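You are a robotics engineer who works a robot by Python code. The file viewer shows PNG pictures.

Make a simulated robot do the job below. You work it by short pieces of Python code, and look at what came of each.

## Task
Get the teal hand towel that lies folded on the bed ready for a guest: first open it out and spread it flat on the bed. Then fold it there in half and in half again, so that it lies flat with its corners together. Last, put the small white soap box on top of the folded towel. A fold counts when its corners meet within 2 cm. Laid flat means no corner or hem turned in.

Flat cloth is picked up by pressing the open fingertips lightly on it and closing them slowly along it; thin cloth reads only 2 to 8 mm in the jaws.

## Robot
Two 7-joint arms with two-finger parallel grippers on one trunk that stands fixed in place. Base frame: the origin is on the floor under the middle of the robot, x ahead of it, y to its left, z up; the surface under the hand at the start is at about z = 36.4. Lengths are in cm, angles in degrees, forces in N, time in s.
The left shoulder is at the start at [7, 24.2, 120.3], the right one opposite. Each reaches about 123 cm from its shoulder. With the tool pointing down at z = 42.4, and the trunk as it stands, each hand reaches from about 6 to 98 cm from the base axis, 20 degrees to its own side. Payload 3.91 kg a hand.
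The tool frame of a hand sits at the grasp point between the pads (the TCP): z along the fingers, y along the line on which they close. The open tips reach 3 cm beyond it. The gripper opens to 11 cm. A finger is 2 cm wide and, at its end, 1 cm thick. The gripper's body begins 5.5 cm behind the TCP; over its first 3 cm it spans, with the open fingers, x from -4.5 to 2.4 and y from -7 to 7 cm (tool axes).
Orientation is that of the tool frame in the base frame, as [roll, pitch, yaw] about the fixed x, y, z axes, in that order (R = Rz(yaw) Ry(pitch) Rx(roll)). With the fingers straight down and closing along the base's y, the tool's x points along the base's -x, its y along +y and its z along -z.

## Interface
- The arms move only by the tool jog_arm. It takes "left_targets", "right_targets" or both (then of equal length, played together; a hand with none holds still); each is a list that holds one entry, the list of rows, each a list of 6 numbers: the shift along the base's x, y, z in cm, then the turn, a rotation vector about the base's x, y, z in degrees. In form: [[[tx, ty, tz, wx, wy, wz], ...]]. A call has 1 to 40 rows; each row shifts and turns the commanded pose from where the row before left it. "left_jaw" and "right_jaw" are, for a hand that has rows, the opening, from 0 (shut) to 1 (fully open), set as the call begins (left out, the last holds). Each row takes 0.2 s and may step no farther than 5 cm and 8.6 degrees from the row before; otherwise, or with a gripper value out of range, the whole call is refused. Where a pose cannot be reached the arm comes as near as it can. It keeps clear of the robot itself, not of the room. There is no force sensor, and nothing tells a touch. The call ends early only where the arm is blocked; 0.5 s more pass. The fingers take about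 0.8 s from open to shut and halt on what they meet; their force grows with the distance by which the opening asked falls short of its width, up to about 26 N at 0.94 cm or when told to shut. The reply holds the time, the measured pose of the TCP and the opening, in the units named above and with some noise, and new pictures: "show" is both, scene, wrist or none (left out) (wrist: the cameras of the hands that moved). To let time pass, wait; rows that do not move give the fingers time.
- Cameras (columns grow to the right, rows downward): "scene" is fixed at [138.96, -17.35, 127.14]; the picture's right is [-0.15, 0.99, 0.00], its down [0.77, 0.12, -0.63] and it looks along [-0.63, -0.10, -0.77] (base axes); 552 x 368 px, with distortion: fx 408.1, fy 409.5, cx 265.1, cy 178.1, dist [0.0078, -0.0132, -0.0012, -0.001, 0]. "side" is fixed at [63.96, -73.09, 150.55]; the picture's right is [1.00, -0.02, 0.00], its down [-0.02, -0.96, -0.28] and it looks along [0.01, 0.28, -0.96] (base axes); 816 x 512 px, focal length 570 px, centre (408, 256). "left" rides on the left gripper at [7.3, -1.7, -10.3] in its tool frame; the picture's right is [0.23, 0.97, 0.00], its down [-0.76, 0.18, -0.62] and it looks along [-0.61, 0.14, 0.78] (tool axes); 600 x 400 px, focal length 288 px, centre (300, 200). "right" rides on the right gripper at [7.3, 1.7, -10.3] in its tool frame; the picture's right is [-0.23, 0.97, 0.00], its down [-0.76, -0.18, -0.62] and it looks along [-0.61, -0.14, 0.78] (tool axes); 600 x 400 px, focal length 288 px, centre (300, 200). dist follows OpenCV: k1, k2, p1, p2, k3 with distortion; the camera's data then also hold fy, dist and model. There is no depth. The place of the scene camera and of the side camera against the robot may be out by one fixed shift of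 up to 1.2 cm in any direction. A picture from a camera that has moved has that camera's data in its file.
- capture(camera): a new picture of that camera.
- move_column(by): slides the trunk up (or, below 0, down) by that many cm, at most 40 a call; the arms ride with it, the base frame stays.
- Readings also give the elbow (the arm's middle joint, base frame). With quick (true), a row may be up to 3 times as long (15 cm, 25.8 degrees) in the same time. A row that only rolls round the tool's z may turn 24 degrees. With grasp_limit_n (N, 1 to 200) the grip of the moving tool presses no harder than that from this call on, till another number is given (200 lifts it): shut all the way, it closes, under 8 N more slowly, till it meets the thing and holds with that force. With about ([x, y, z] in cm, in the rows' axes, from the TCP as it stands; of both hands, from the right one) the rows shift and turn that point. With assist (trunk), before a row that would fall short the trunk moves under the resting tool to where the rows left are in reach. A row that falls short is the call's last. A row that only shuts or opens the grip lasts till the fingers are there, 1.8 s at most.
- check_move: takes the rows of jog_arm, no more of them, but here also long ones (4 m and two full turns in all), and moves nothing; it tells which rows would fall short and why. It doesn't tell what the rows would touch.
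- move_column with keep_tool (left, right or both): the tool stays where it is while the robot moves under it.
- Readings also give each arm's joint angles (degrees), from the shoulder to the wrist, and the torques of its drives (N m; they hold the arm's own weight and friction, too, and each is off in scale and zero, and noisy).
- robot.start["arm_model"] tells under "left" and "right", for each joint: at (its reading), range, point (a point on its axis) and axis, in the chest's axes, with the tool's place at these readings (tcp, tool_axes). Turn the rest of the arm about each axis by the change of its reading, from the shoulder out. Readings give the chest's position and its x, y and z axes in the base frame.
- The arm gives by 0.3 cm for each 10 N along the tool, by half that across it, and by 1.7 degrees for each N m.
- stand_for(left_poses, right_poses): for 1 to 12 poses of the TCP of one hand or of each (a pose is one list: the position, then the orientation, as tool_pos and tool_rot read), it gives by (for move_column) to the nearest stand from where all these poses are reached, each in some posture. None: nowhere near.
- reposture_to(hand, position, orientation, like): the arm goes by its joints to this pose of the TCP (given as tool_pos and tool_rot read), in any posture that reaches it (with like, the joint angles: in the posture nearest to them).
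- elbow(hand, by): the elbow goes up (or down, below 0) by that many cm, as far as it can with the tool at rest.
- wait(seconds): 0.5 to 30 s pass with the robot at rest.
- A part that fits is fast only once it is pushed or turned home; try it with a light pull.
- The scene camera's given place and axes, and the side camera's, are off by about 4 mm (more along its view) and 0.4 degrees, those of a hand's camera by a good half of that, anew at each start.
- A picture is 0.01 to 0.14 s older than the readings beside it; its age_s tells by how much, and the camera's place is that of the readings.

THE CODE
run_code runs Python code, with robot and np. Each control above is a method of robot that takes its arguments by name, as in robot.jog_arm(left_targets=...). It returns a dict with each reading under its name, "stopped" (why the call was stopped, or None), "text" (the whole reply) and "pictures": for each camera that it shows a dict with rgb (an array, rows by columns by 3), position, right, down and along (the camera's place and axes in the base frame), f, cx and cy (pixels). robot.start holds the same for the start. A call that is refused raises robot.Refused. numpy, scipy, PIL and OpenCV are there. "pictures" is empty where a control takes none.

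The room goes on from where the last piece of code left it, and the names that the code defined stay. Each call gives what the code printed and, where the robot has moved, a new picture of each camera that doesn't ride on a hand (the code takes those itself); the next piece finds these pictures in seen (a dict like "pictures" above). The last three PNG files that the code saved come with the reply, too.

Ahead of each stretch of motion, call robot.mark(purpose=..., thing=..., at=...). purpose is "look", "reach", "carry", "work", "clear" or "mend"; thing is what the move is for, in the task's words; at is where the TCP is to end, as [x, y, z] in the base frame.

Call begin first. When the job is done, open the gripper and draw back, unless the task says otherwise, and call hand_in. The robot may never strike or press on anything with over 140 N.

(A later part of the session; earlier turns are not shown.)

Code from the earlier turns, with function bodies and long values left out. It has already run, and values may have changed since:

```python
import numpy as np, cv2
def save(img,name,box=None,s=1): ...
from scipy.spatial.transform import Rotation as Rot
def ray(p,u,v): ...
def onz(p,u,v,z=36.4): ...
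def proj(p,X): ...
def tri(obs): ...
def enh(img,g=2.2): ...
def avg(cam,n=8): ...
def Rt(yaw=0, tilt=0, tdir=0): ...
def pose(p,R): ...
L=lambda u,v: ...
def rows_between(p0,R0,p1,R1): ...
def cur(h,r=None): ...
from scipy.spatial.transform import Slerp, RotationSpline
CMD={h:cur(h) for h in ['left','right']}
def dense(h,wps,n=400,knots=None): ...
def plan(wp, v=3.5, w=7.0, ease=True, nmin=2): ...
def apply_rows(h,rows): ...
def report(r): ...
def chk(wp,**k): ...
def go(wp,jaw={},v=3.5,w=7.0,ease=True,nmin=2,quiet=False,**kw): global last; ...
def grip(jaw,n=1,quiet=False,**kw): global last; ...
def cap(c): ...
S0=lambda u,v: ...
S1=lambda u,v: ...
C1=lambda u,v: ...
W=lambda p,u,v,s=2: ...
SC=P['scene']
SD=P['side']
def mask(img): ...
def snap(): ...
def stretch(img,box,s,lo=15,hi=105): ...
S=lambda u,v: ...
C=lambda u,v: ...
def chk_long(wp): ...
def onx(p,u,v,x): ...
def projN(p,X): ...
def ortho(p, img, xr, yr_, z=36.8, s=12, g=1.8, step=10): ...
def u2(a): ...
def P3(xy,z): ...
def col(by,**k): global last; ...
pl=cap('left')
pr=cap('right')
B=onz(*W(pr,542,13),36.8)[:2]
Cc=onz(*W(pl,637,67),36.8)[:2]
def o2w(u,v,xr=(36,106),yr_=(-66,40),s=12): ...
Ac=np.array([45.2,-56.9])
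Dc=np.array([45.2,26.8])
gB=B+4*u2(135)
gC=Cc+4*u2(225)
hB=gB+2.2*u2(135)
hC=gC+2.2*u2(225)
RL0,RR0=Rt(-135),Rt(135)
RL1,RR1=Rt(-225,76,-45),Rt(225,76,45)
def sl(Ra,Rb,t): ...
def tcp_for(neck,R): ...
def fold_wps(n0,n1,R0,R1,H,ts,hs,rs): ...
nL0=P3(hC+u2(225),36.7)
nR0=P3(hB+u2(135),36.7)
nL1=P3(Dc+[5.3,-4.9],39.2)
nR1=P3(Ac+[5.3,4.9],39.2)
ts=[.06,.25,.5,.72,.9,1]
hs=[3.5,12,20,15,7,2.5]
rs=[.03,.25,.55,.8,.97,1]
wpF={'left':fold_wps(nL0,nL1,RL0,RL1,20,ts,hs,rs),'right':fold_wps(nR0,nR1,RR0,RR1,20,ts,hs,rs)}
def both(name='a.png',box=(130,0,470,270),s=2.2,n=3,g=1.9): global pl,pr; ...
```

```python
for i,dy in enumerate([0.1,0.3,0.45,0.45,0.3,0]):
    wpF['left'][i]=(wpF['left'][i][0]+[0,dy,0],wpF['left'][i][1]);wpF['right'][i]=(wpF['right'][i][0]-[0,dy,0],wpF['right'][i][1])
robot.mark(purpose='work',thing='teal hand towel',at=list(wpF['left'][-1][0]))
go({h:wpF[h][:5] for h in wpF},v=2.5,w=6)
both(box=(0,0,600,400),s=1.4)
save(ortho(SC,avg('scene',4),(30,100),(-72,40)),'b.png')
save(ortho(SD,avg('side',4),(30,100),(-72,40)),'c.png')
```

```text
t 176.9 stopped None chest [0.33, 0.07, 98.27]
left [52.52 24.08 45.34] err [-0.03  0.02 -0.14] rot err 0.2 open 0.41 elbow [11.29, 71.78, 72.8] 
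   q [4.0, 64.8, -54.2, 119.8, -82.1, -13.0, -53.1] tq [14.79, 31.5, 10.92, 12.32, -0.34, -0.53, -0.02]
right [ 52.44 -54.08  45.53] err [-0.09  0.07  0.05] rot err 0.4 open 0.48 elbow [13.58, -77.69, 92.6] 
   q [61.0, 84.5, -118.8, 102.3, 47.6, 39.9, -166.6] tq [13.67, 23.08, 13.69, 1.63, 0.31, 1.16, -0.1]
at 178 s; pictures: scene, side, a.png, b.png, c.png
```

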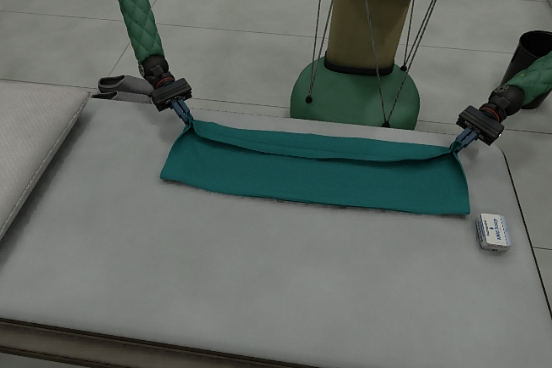

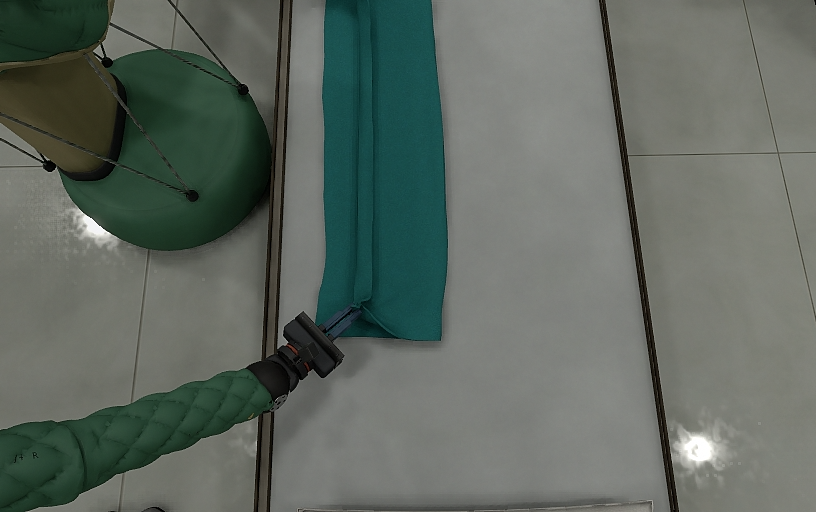

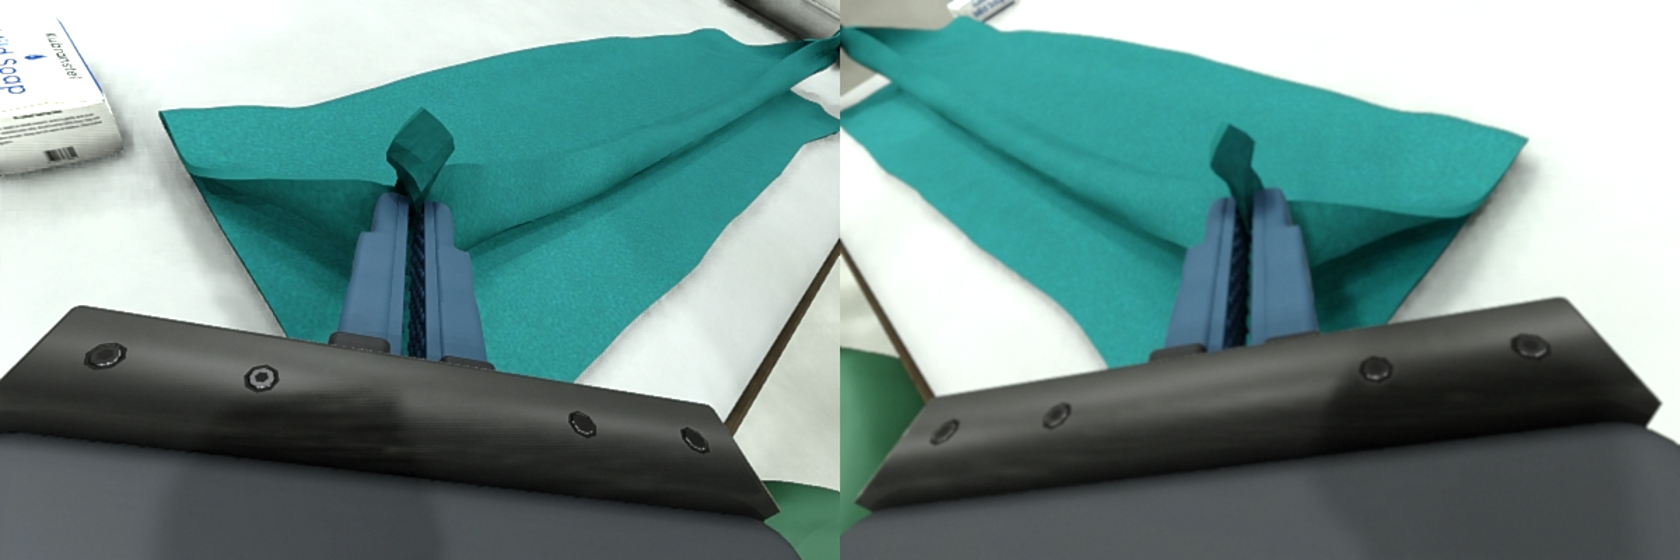

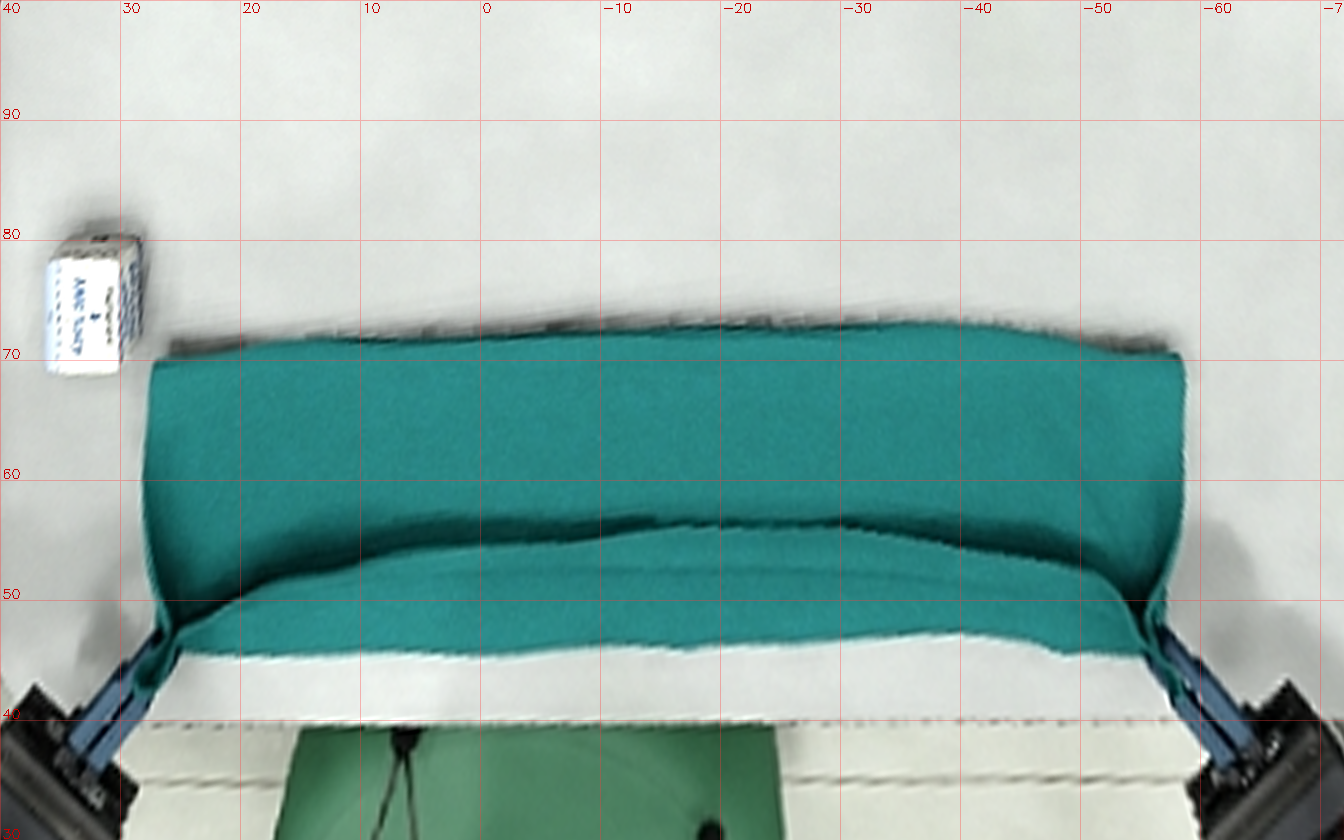

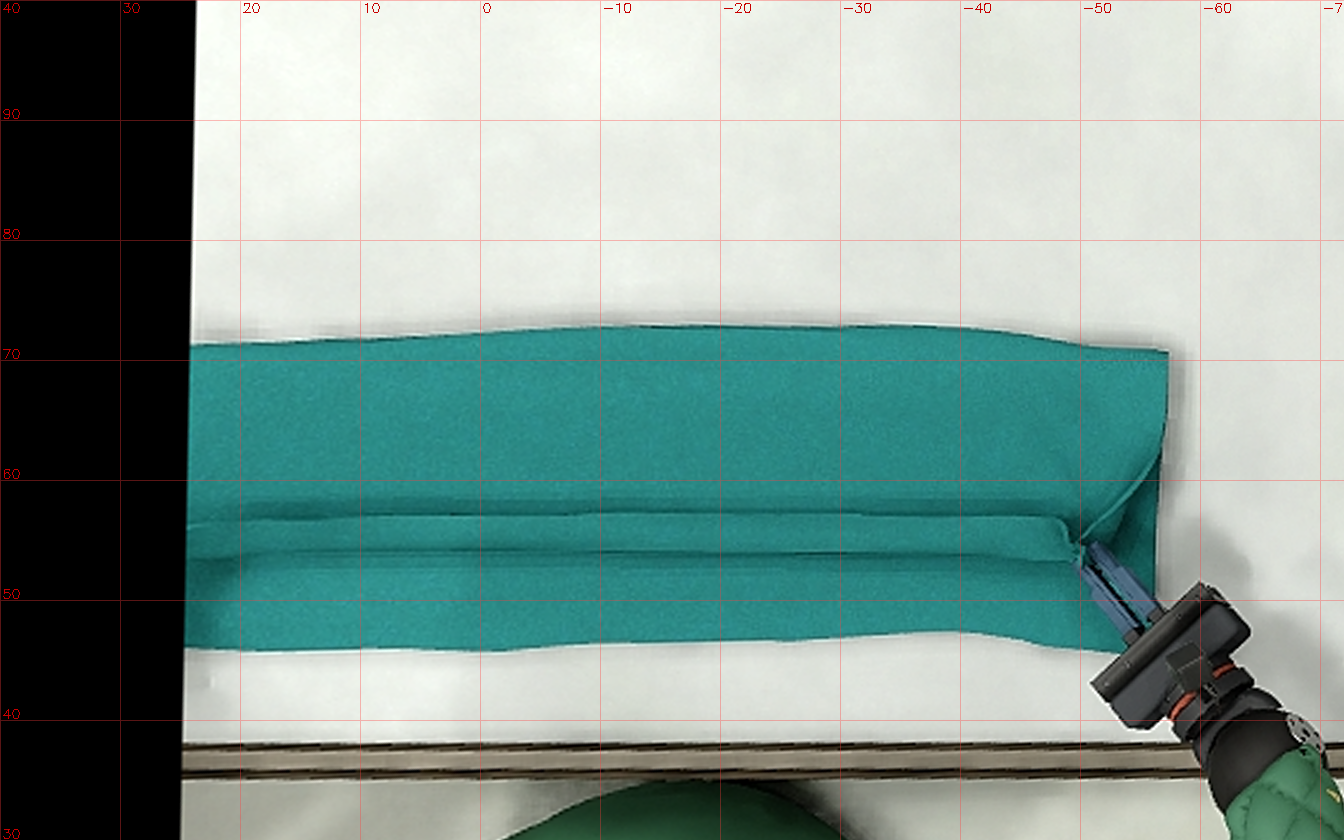

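```python
go({h:wpF[h][5:] for h in wpF},v=1.8,w=6)
both('a.png',box=(0,0,600,400),s=1.4)
pL,pR=CMD['left'][0],CMD['right'][0]
robot.mark(purpose='clear',thing='teal hand towel',at=list(pL+[-6,6,4]))
grip({'left':0.9,'right':0.9},quiet=True)
wp={'left':[(pL+[-3,3,0.6],),(pL+[-6,6,4],)],'right':[(pR+[-3,-3,0.6],),(pR+[-6,-6,4],)]}
if chk(wp):
    go(wp,v=2.0)
    both('b.png',box=(0,0,600,400),s=1.4)
    save(np.vstack([ortho(SC,avg('scene',4),(35,80),(-72,40),z=37.2),ortho(SD,avg('side',4),(35,80),(-72,40),z=37.2)]),'c.png')
```

```text
t 179.2 stopped None chest [0.33, -0.18, 98.23]
left [48.55 23.95 40.54] err [-0.06  0.16 -0.36] rot err 0.3 open 0.41 elbow [10.59, 71.24, 71.74] 
   q [3.3, 64.1, -59.7, 116.3, -105.2, -18.2, -35.9] tq [12.81, 31.37, 9.21, 12.97, -0.11, -0.77, -0.14]
right [ 48.74 -53.81  40.89] err [ 0.13  0.08 -0.01] rot err 0.4 open 0.48 elbow [14.22, -77.37, 89.88] 
   q [49.9, 82.0, -113.9, 99.2, 48.7, 46.6, -173.0] tq [14.39, 31.13, 11.58, 2.03, 0.23, 0.83, -0.26]
5 rows: every row is in reach
t 182.4 stopped None chest [0.37, -0.1, 98.13]
left [42.6  30.12 44.77] err [-0.01  0.33 -0.13] rot err 0.6 open 9.85 elbow [8.89, 76.07, 81.09] 
   q [-0.3, 75.3, -61.6, 122.3, -108.8, -25.7, -30.5] tq [9.99, 35.25, 7.94, 11.93, -0.27, -1.18, -0.06]
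right [ 42.78 -59.73  44.93] err [0.17 0.16 0.03] rot err 0.3 open 9.89 elbow [8.75, -78.01, 94.68] 
   q [48.3, 89.9, -113.4, 100.5, 41.7, 51.5, -167.8] tq [8.14, 33.04, 11.42, 1.22, 0.74, 1.3, -0.4]
at 182 s; pictures: scene, side, a.png, b.png, c.png
```

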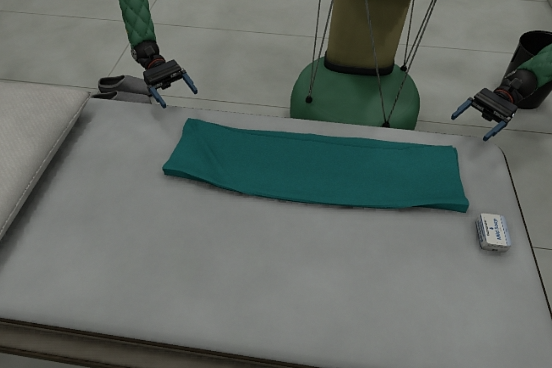

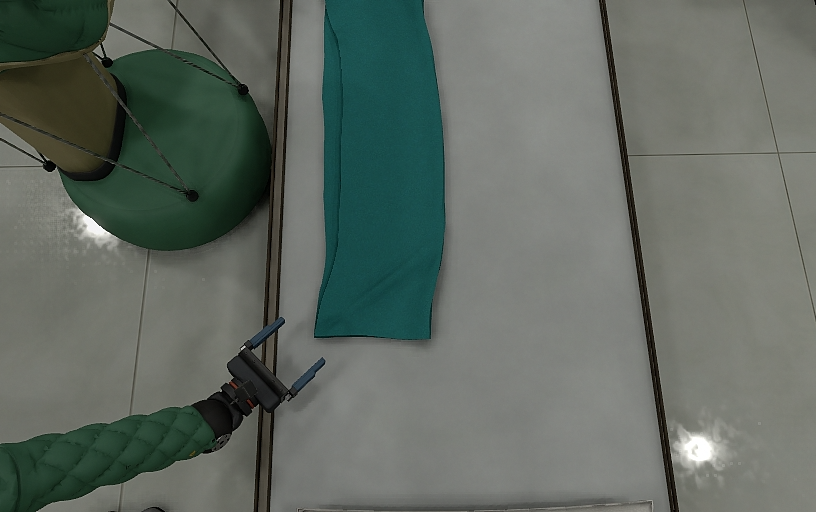

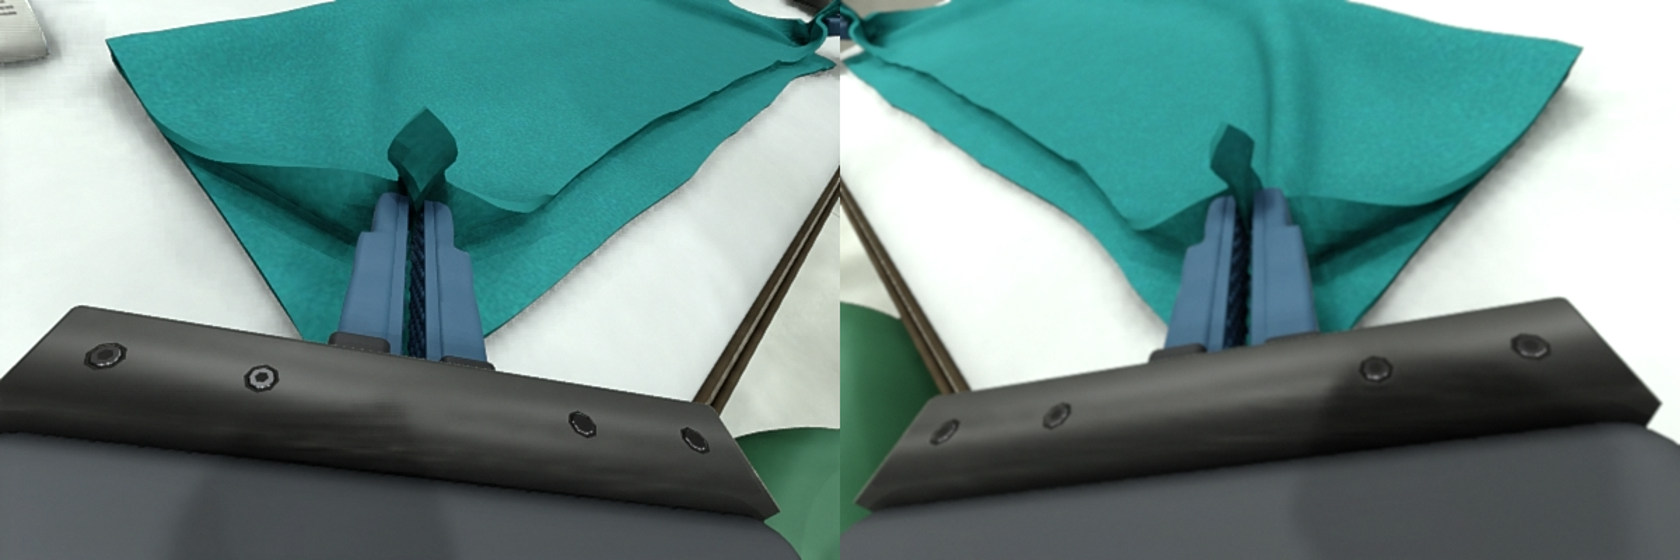

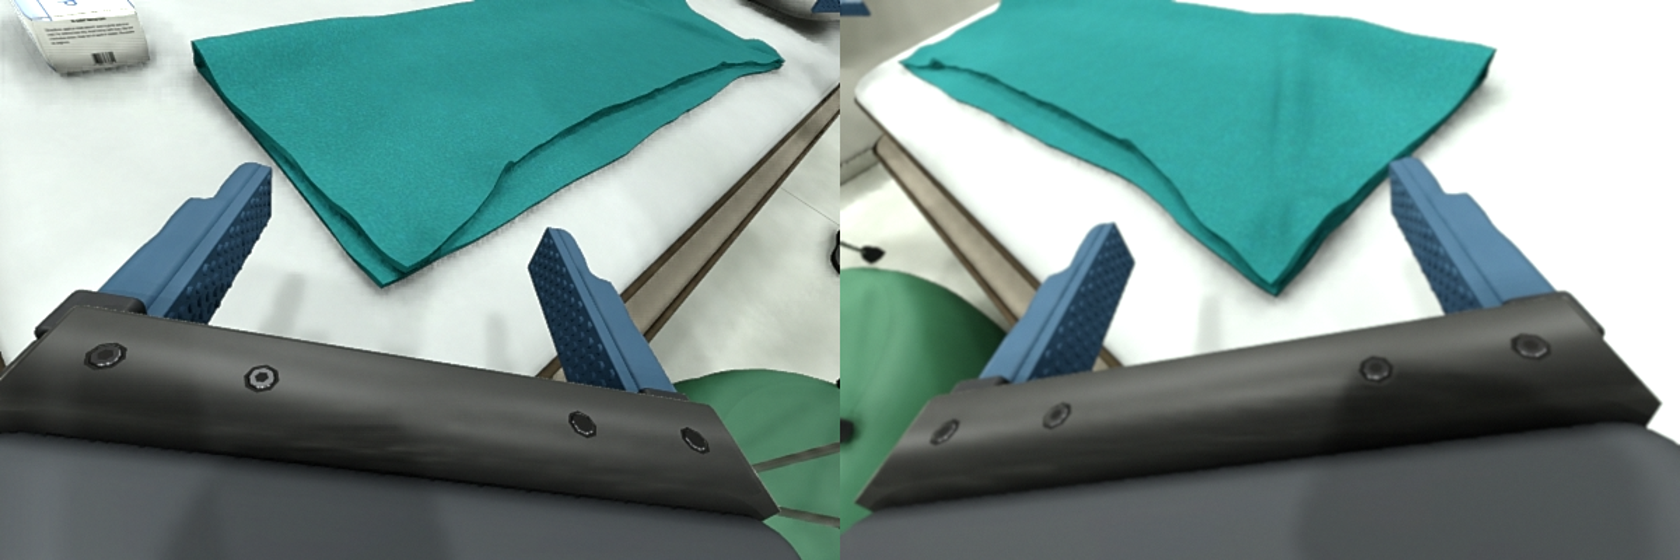

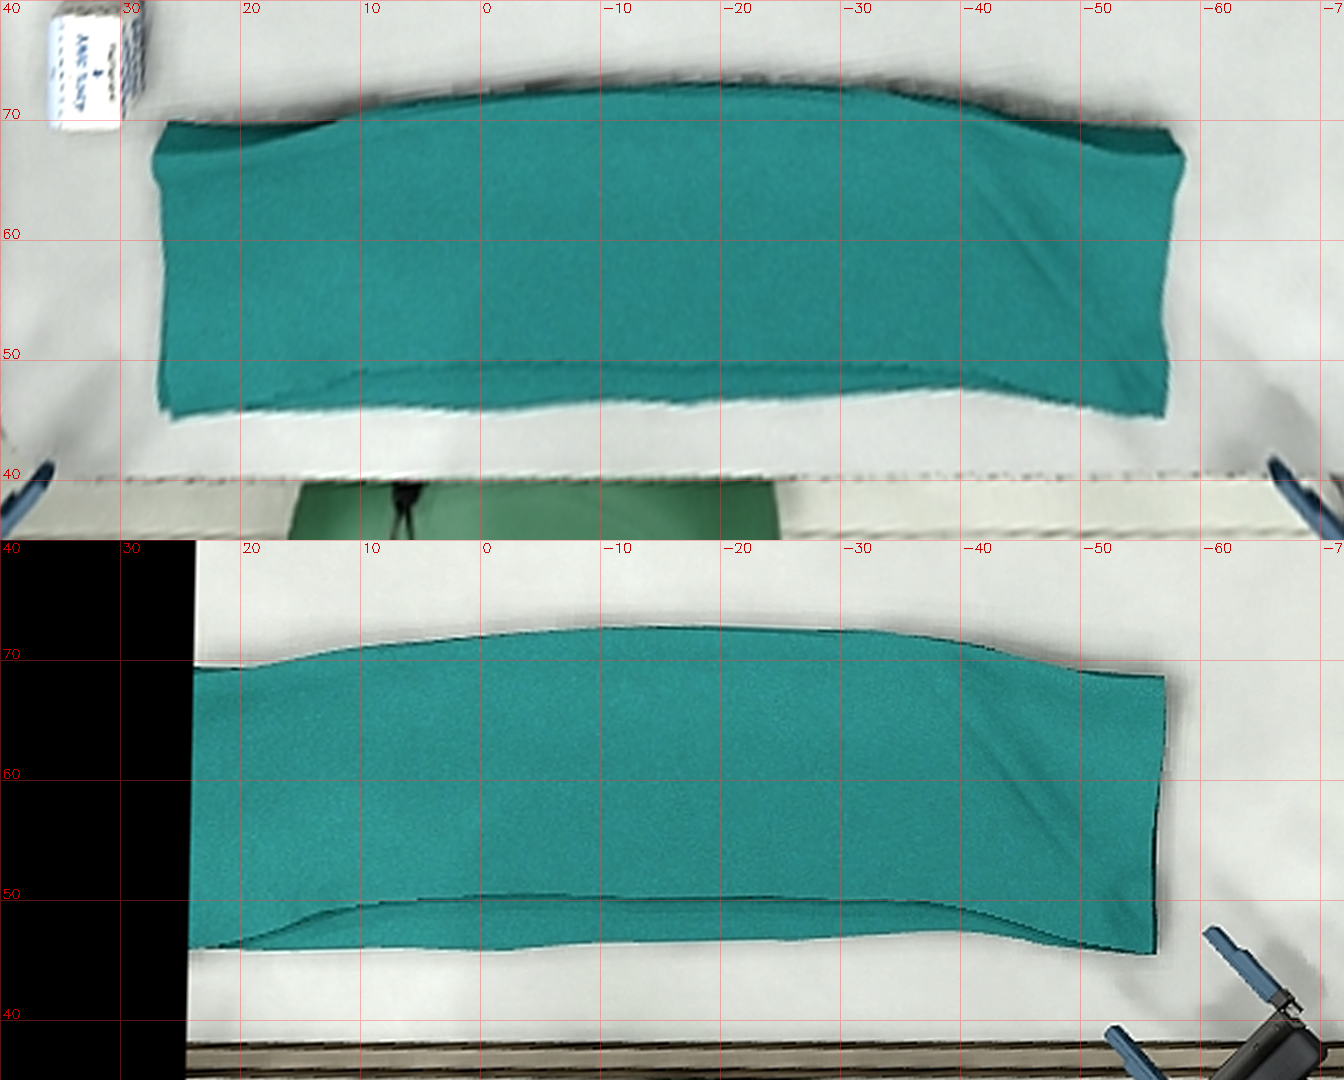

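```python
Z2=40.2
wp={'left':[([48,18,48],Rt(-205,40,-45)),([52,5,44],Rt(-180)),([52,4,41.6],),([52,4,Z2],)],
    'right':[([47,-48,50],Rt(150,30,45)),([52,-26,44],Rt(20)),([52,-25,41.6],Rt(0)),([52,-25,Z2],)]}
ok=chk(wp,w=8)
wp2={'left':wp['left'],'right':[([47,-48,50],Rt(205,40,45)),([52,-26,44],Rt(180)),([52,-25,41.6],Rt(180)),([52,-25,Z2],)]}
chk(wp2,w=8)
```

```text
33 rows: every row is in reach
15 rows: every row is in reach
at 182 s; pictures: scene, side
```

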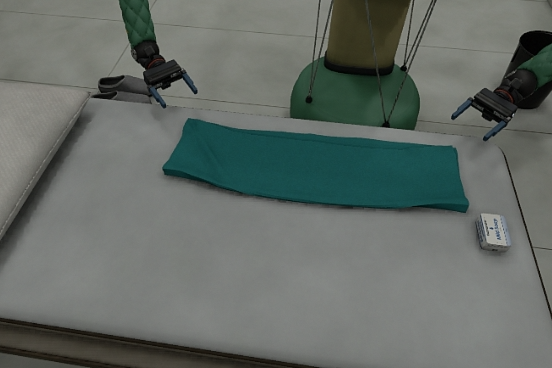

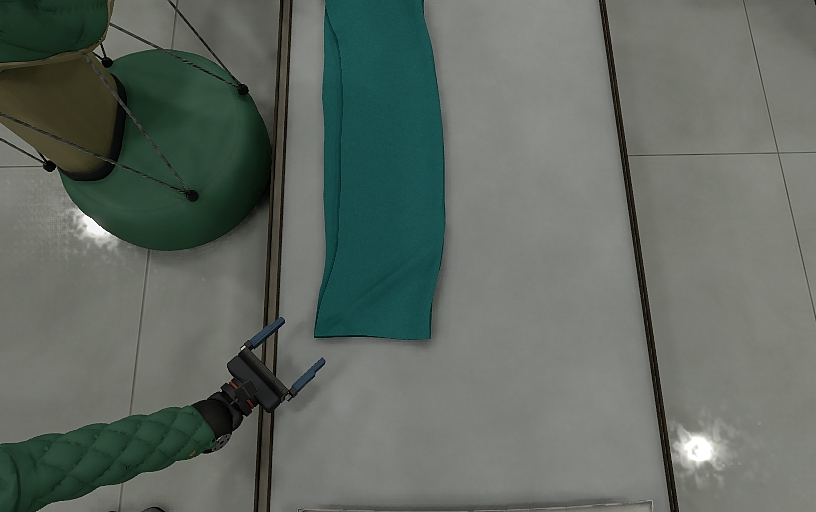

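```python
robot.mark(purpose='work',thing='teal hand towel',at=[48.3,4,Z2])
go(wp2,jaw={'left':1.0,'right':1.0},w=8)
go({'left':[([48.3,4,Z2],)],'right':[([48.9,-25,Z2],)]},v=1.0)
both('b.png',box=(0,0,600,400),s=1.4)
save(np.vstack([ortho(SC,avg('scene',4),(35,80),(-72,40),z=37.2),ortho(SD,avg('side',4),(35,80),(-72,40),z=37.2)]),'c.png')
```

```text
t 189.9 stopped None chest [0.63, -0.09, 98.27]
left [52.02  4.12 40.06] err [ 0.02  0.12 -0.14] rot err 0.3 open 11.0 elbow [38.62, 52.31, 64.28] 
   q [42.2, 35.0, -82.1, 114.7, 46.4, -87.5, -102.2] tq [33.2, 8.3, 11.14, 11.17, -0.33, -0.07, -0.24]
right [ 51.92 -24.95  40.39] err [-0.08  0.05  0.19] rot err 0.4 open 10.97 elbow [17.24, -61.43, 59.95] 
   q [11.2, 46.0, -42.2, 119.3, 40.9, -92.4, -130.2] tq [19.9, 24.44, 14.55, 10.68, 0.37, 0.16, -0.2]
t 191.4 stopped None chest [0.62, -0.09, 98.29]
left [48.41  4.18 40.09] err [ 0.11  0.18 -0.11] rot err 0.2 open 11.0 elbow [37.24, 52.76, 63.63] 
   q [40.7, 35.7, -83.3, 118.0, 44.0, -88.3, -99.5] tq [29.44, 6.33, 8.7, 12.85, 0.61, -0.17, -0.08]
right [ 48.92 -24.95  40.33] err [0.02 0.05 0.13] rot err 0.3 open 10.98 elbow [15.47, -62.03, 60.83] 
   q [8.3, 47.3, -42.0, 122.3, 39.6, -91.9, -128.7] tq [17.38, 22.97, 13.47, 11.25, 0.5, -0.14, -0.21]
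at 191 s; pictures: scene, side, b.png, c.png
```

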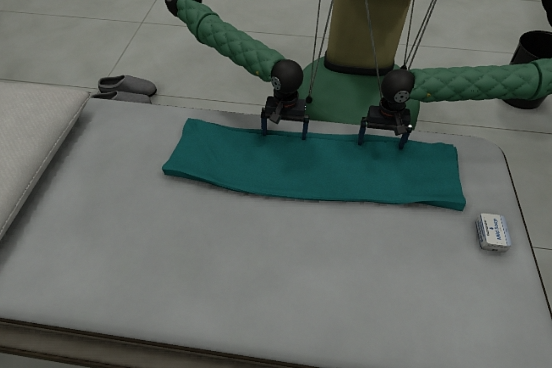

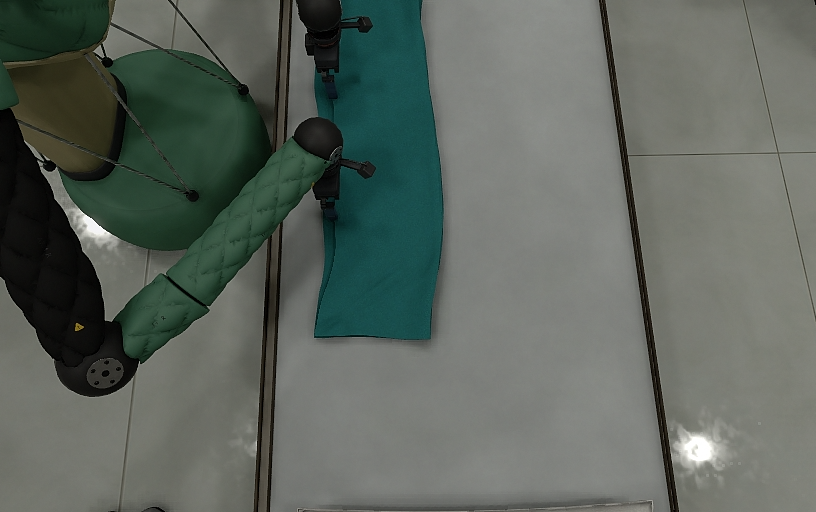

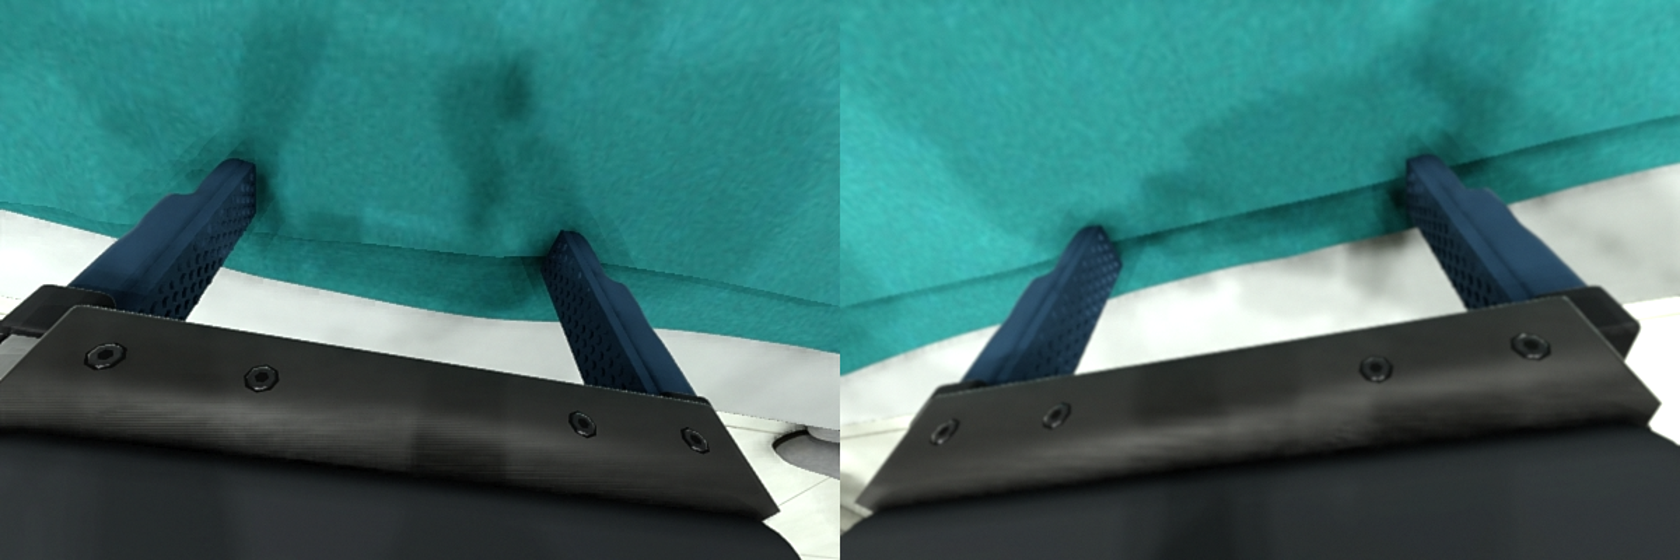

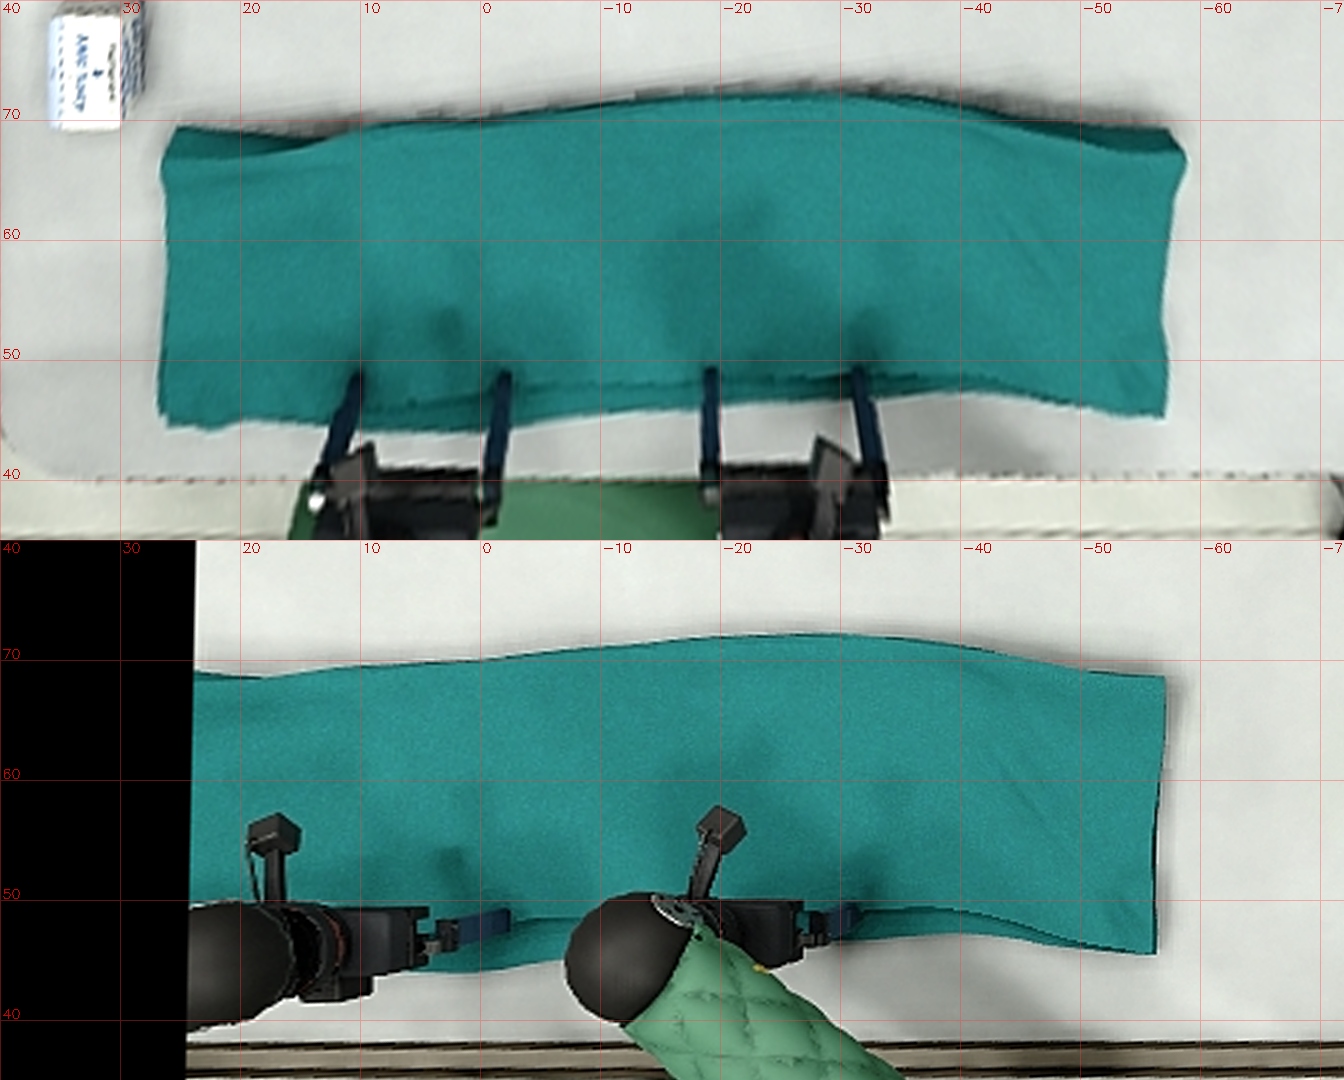

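```python
wp={'left':[([48.3,4,41.8],),([50.4,-3,42],),([50.4,-4,40.33],)],'right':[([48.9,-25,41.8],),([51.4,-27.6,42],),([51.4,-28,40.08],)]}
robot.mark(purpose='mend',thing='teal hand towel',at=[47.6,-4,40.2])
r=go(wp,v=2.0)
zl=40.33+(40.22-r['left_tool_pos'][2]);zr=40.08+(40.2-r['right_tool_pos'][2]);print(zl,zr)
go({'left':[([50.2,-4,zl],),([47.6,-4,zl],)],'right':[([51.2,-28,zr],),([49.2,-28,zr],)]},v=0.8)
both('b.png',box=(0,0,600,400),s=1.4)
save(np.vstack([ortho(SC,avg('scene',4),(35,80),(-72,40),z=37.2),ortho(SD,avg('side',4),(35,80),(-72,40),z=37.2)]),'c.png')
```

```text
t 193.4 stopped None chest [0.65, -0.06, 98.26]
left [50.36 -3.77 40.21] err [-0.04  0.23 -0.12] rot err 0.5 open 10.99 elbow [40.63, 45.05, 61.44] 
   q [41.8, 26.7, -83.0, 112.0, 44.5, -91.1, -97.9] tq [35.7, 0.68, 11.92, 12.91, -0.04, 0.36, 0.02]
right [ 51.41 -28.06  40.14] err [ 0.01 -0.06  0.06] rot err 0.3 open 10.98 elbow [15.63, -63.53, 61.87] 
   q [9.2, 48.9, -40.2, 119.7, 42.1, -90.2, -131.8] tq [16.52, 25.22, 14.71, 10.72, 0.37, -0.15, -0.11]
40.339999999999996 40.14
t 195.0 stopped None chest [0.63, -0.07, 98.24]
left [47.59 -3.81 40.17] err [-0.01  0.19 -0.17] rot err 0.3 open 11.0 elbow [39.46, 45.66, 60.71] 
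   q [40.6, 27.2, -84.1, 114.6, 42.8, -91.6, -95.8] tq [29.74, 1.19, 8.96, 12.75, 0.74, -0.22, -0.09]
right [ 49.21 -27.98  40.24] err [0.01 0.02 0.1 ] rot err 0.2 open 10.97 elbow [14.51, -64.29, 62.82] 
   q [7.4, 50.2, -40.5, 121.9, 41.4, -89.6, -130.3] tq [15.67, 25.26, 14.24, 11.11, 0.66, -0.03, -0.31]
at 195 s; pictures: scene, side, b.png, c.png
```

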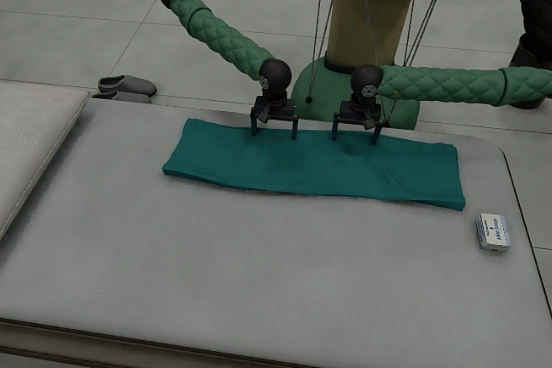

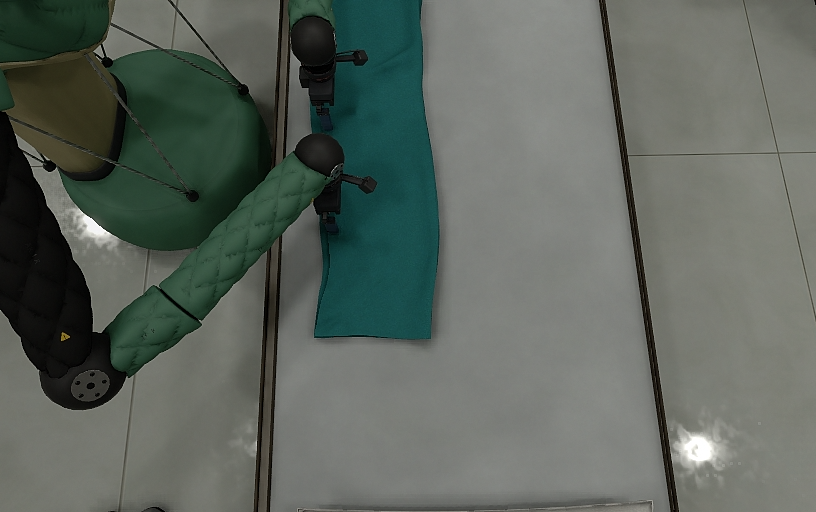

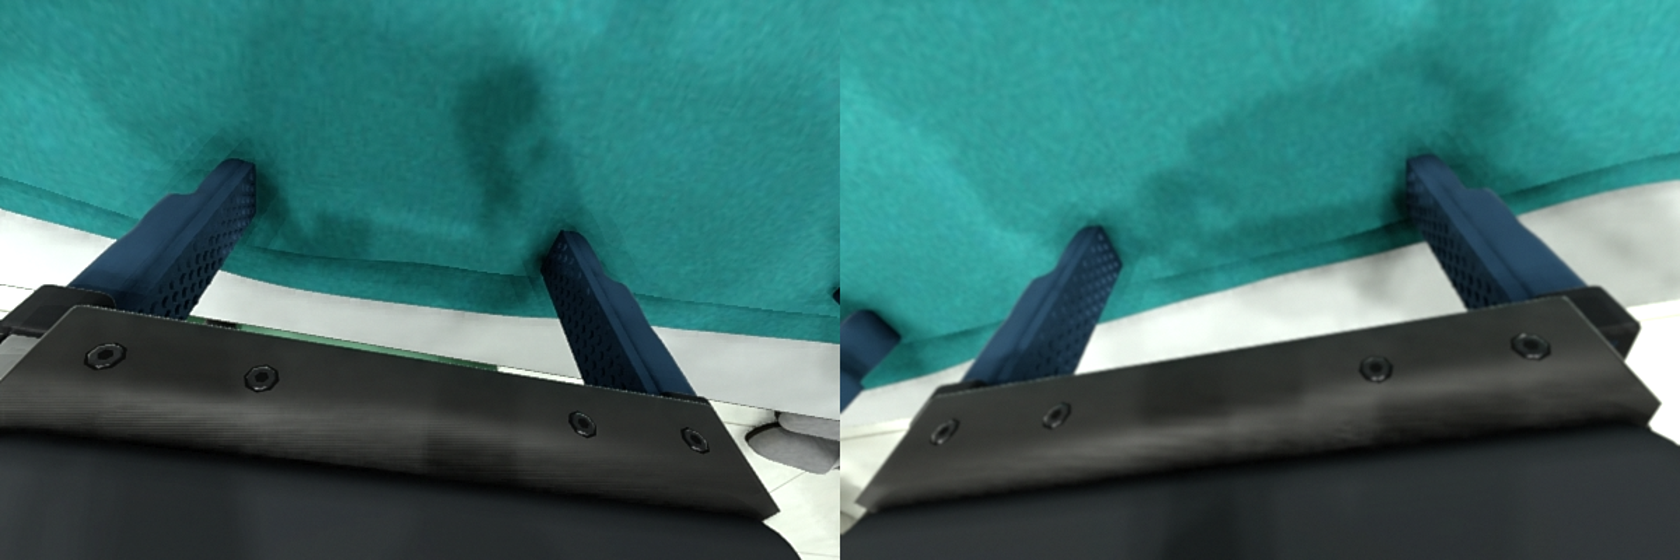

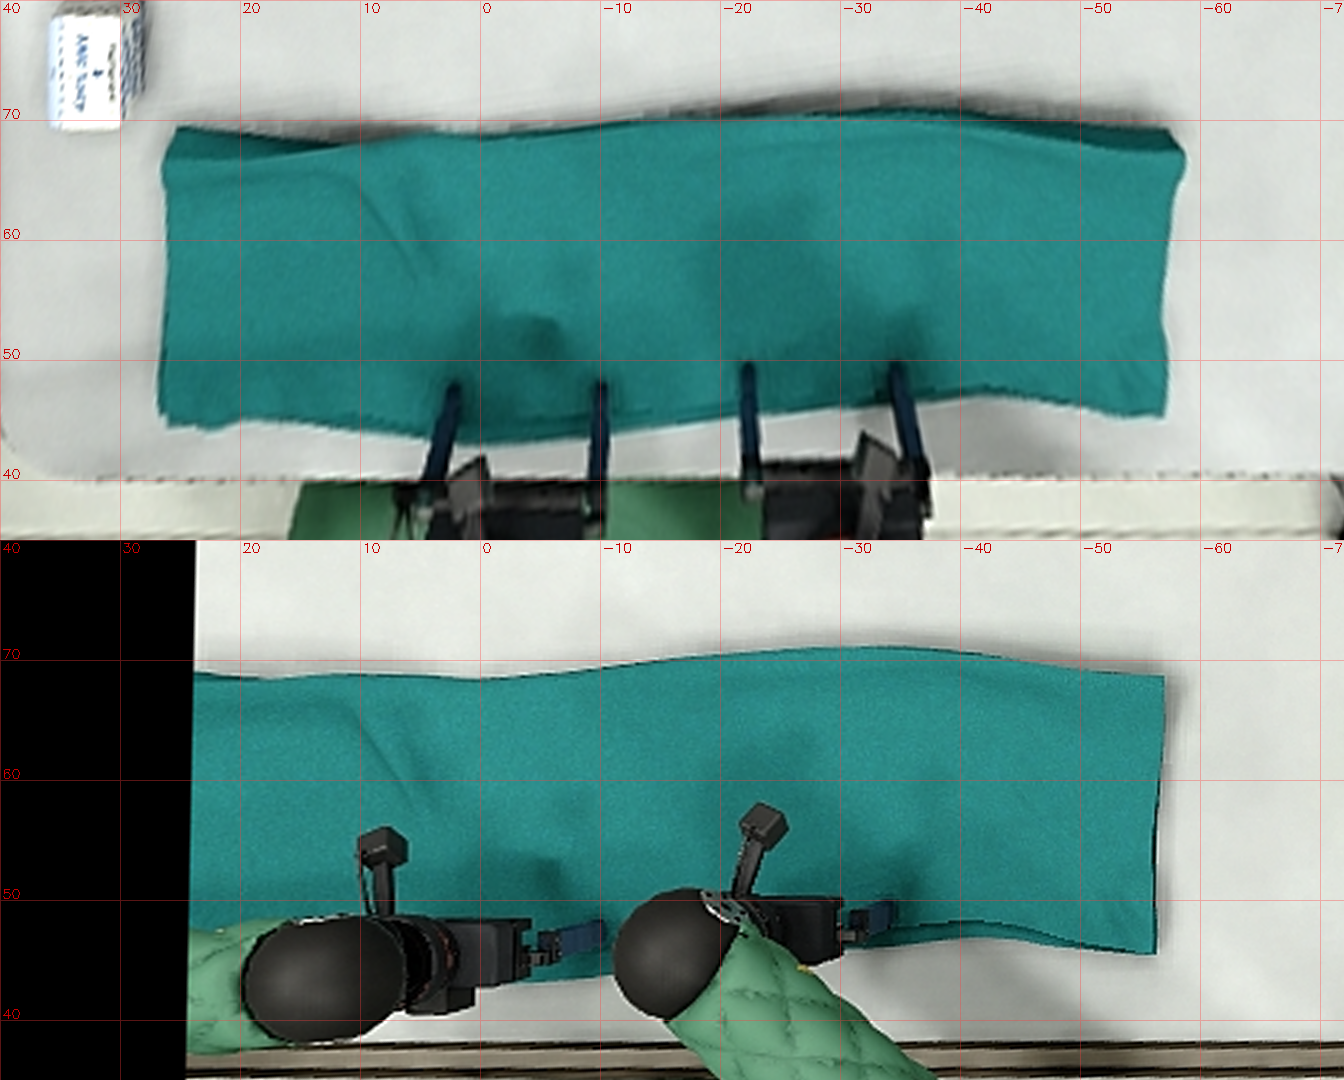

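```python
RL0=Rt(-90,48,-90);RR0=Rt(-45)
hovL=np.array([67.7,27.5,44.5]);hovR=np.array([47.3,24.4,45])
wpH={'left':[([47.6,-3.5,43],),([56,10,49],Rt(-150,10,-90)),([65,23,49],Rt(-110,35,-90)),(hovL,RL0)],
     'right':[([49.2,-27.5,43],),([48,-14,47],Rt(110)),([47,6,48],Rt(25)),(hovR,RR0)]}
chk(wpH,w=8)
RR1=Rt(225,76,45)
def fold2(nL0,nL1,nR0,nR1,RL1,ts,hs,rs):
    L=[];R_=[]
    for t,hh,r in zip(ts,hs,rs):
        Rl=sl(RL0,RL1,r);n=np.array(nL0)*(1-t)+np.array(nL1)*t;n[2]=37.2+hh
        L.append((n-Rl.apply([0,0,3]),Rl))
        Rr=RRf(r);n=np.array(nR0)*(1-t)+np.array(nR1)*t;n[2]=36.7+hh+.5
        R_.append((tcp_for(n,Rr),Rr))
    return {'left':L,'right':R_}
RRf=lambda r: Rt(-45-90*r,76*r,-45+90*min(1,r*1.0)) if False else sl(RR0,RR1,r)
print((RR1*RR0.inv()).as_rotvec(degrees=True))
ts=[.04,.22,.5,.74,.92,1];hs=[3.5,18,34,21,8,2.7];rs=[.03,.25,.55,.8,.97,1]
for tl in [20,28]:
    w2=fold2([66.2,22.5,37],[66.2,-53.5,39],[50.4,21.4,37],[50.4,-51.7,39],Rt(-90,tl,-90),ts,hs,rs)
    print(tl,w2['left'][-1][0],w2['right'][-1][0])
    chk({h:wpH[h]+[(([66.3,25,39.9] if h=='left' else [49.8,22,39.5]),None)]+w2[h] for h in w2},v=4.5,w=8)
```

```text
31 rows: every row is in reach
[ 83.24  -0.   -75.34]
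20 [ 66.2  -52.47  42.72] [ 48.51 -53.59  41.6 ]
58 rows: right hand would fall short: row 23 (row 23: joint 4 at its end (1 is at the shoulder); short by 1.2 cm and 2.0 degrees; another posture of the arm reaches the last pose; with assist the robot looks for a place from which the rows are in reach)
28 [ 66.2  -52.09  42.55] [ 48.51 -53.59  41.6 ]
58 rows: right hand would fall short: row 23 (row 23: joint 4 at its end (1 is at the shoulder); short by 1.2 cm and 2.0 degrees; another posture of the arm reaches the last pose; with assist the robot looks for a place from which the rows are in reach)
at 195 s; pictures: scene, side
```

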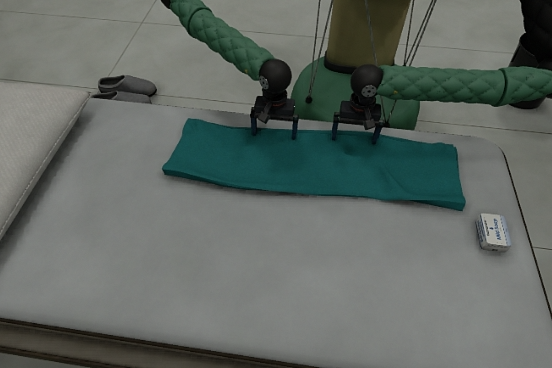

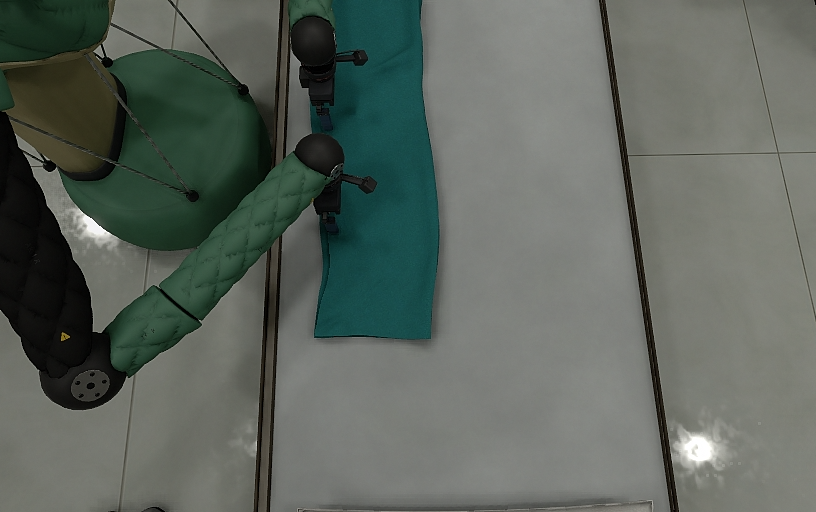

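```python
def fold2(nL0,nL1,nR0,nR1,RL1,ts,hs,rl,rr):
    L=[];R_=[]
    for t,hh,a,b in zip(ts,hs,rl,rr):
        Rl=sl(RL0,RL1,a);n=np.array(nL0)*(1-t)+np.array(nL1)*t;n[2]=37.2+hh
        L.append((n-Rl.apply([0,0,3]),Rl))
        Rr=sl(RR0,RR1,b);n=np.array(nR0)*(1-t)+np.array(nR1)*t;n[2]=37.2+hh
        R_.append((tcp_for(n,Rr),Rr))
    return {'left':L,'right':R_}
for H,rr in [(32,[.02,.15,.3,.6,.95,1]),(30,[.02,.15,.4,.7,.95,1])]:
  for tl in [20,28]:
    hs=[3.5,17,H,20,8,2.7]
    w2=fold2([66.2,22.5,37],[66.2,-53.5,39],[50.4,21.4,37],[50.4,-51.7,39],Rt(-90,tl,-90),ts,hs,rs,rr)
    chk({h:wpH[h]+[(([66.3,25,39.9] if h=='left' else [49.8,22,39.5]),None)]+w2[h] for h in w2},v=4.5,w=8)
```

```text
58 rows: left hand would fall short: row 29 (row 29: the arm would meet the robot's body; short by 1.1 cm and 0.0 degrees; the last pose is in reach with the trunk moved by -10.0 cm; with assist the robot looks for a place from which the rows are in reach)
58 rows: every row is in reach
55 rows: left hand would fall short: row 28 (row 28: the arm would meet the robot's body; short by 0.8 cm and 0.0 degrees; the last pose is in reach with the trunk moved by -10.0 cm; with assist the robot looks for a place from which the rows are in reach)
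55 rows: every row is in reach
at 195 s; pictures: scene, side
```

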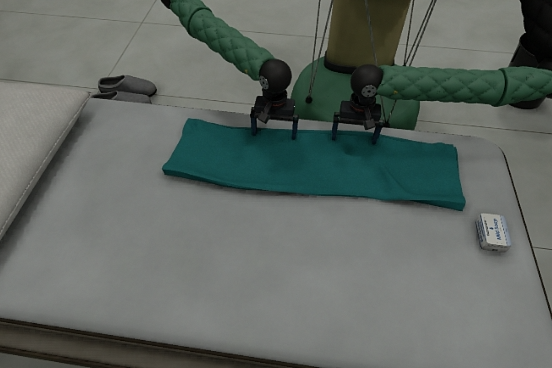

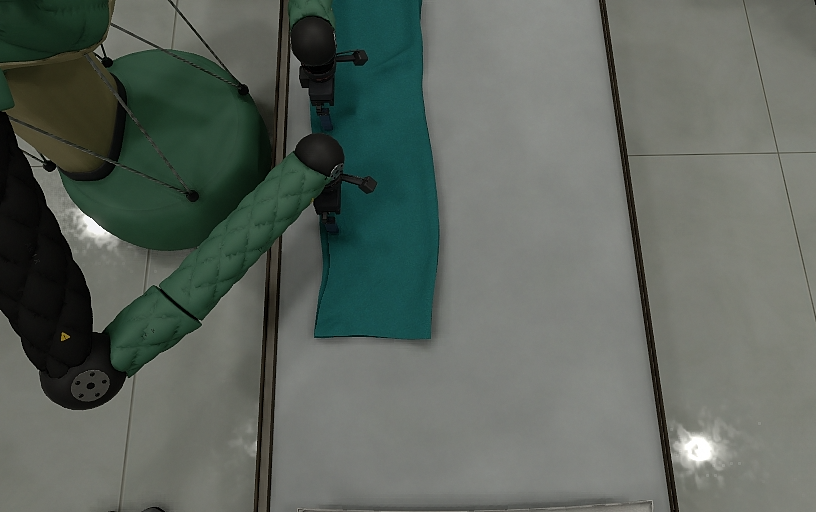

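```python
robot.mark(purpose='reach',thing='teal hand towel',at=[47.3,24.4,39.5])
go(wpH,jaw={'left':0.38,'right':0.77},w=8)
last=robot.wait(seconds=1.0)
both('a.png',box=(60,0,540,300),s=2)
sc=avg('scene',6);sd=avg('side',6)
save(np.vstack([ortho(SC,sc,(35,80),(-72,40),z=37.2),ortho(SD,sd,(35,80),(-72,40),z=37.2)]),'c.png')
```

```text
t 202.3 stopped None chest [0.71, 0.39, 98.18]
left [67.8  27.74 44.28] err [ 0.1   0.24 -0.22] rot err 0.1 open 4.22 elbow [24.06, 64.72, 66.64] 
   q [23.8, 51.3, -43.8, 96.5, 99.4, -61.3, -74.0] tq [32.77, 26.0, 15.46, 10.17, 0.43, 0.25, -0.11]
right [47.32 24.56 45.06] err [0.02 0.16 0.06] rot err 0.4 open 8.49 elbow [35.83, -23.13, 52.46] 
   q [30.8, 2.4, -71.3, 102.0, 31.2, -107.7, 124.1] tq [29.01, -14.44, 12.43, 12.62, 0.32, 0.07, -0.18]
at 203 s; pictures: scene, side, a.png, c.png
```

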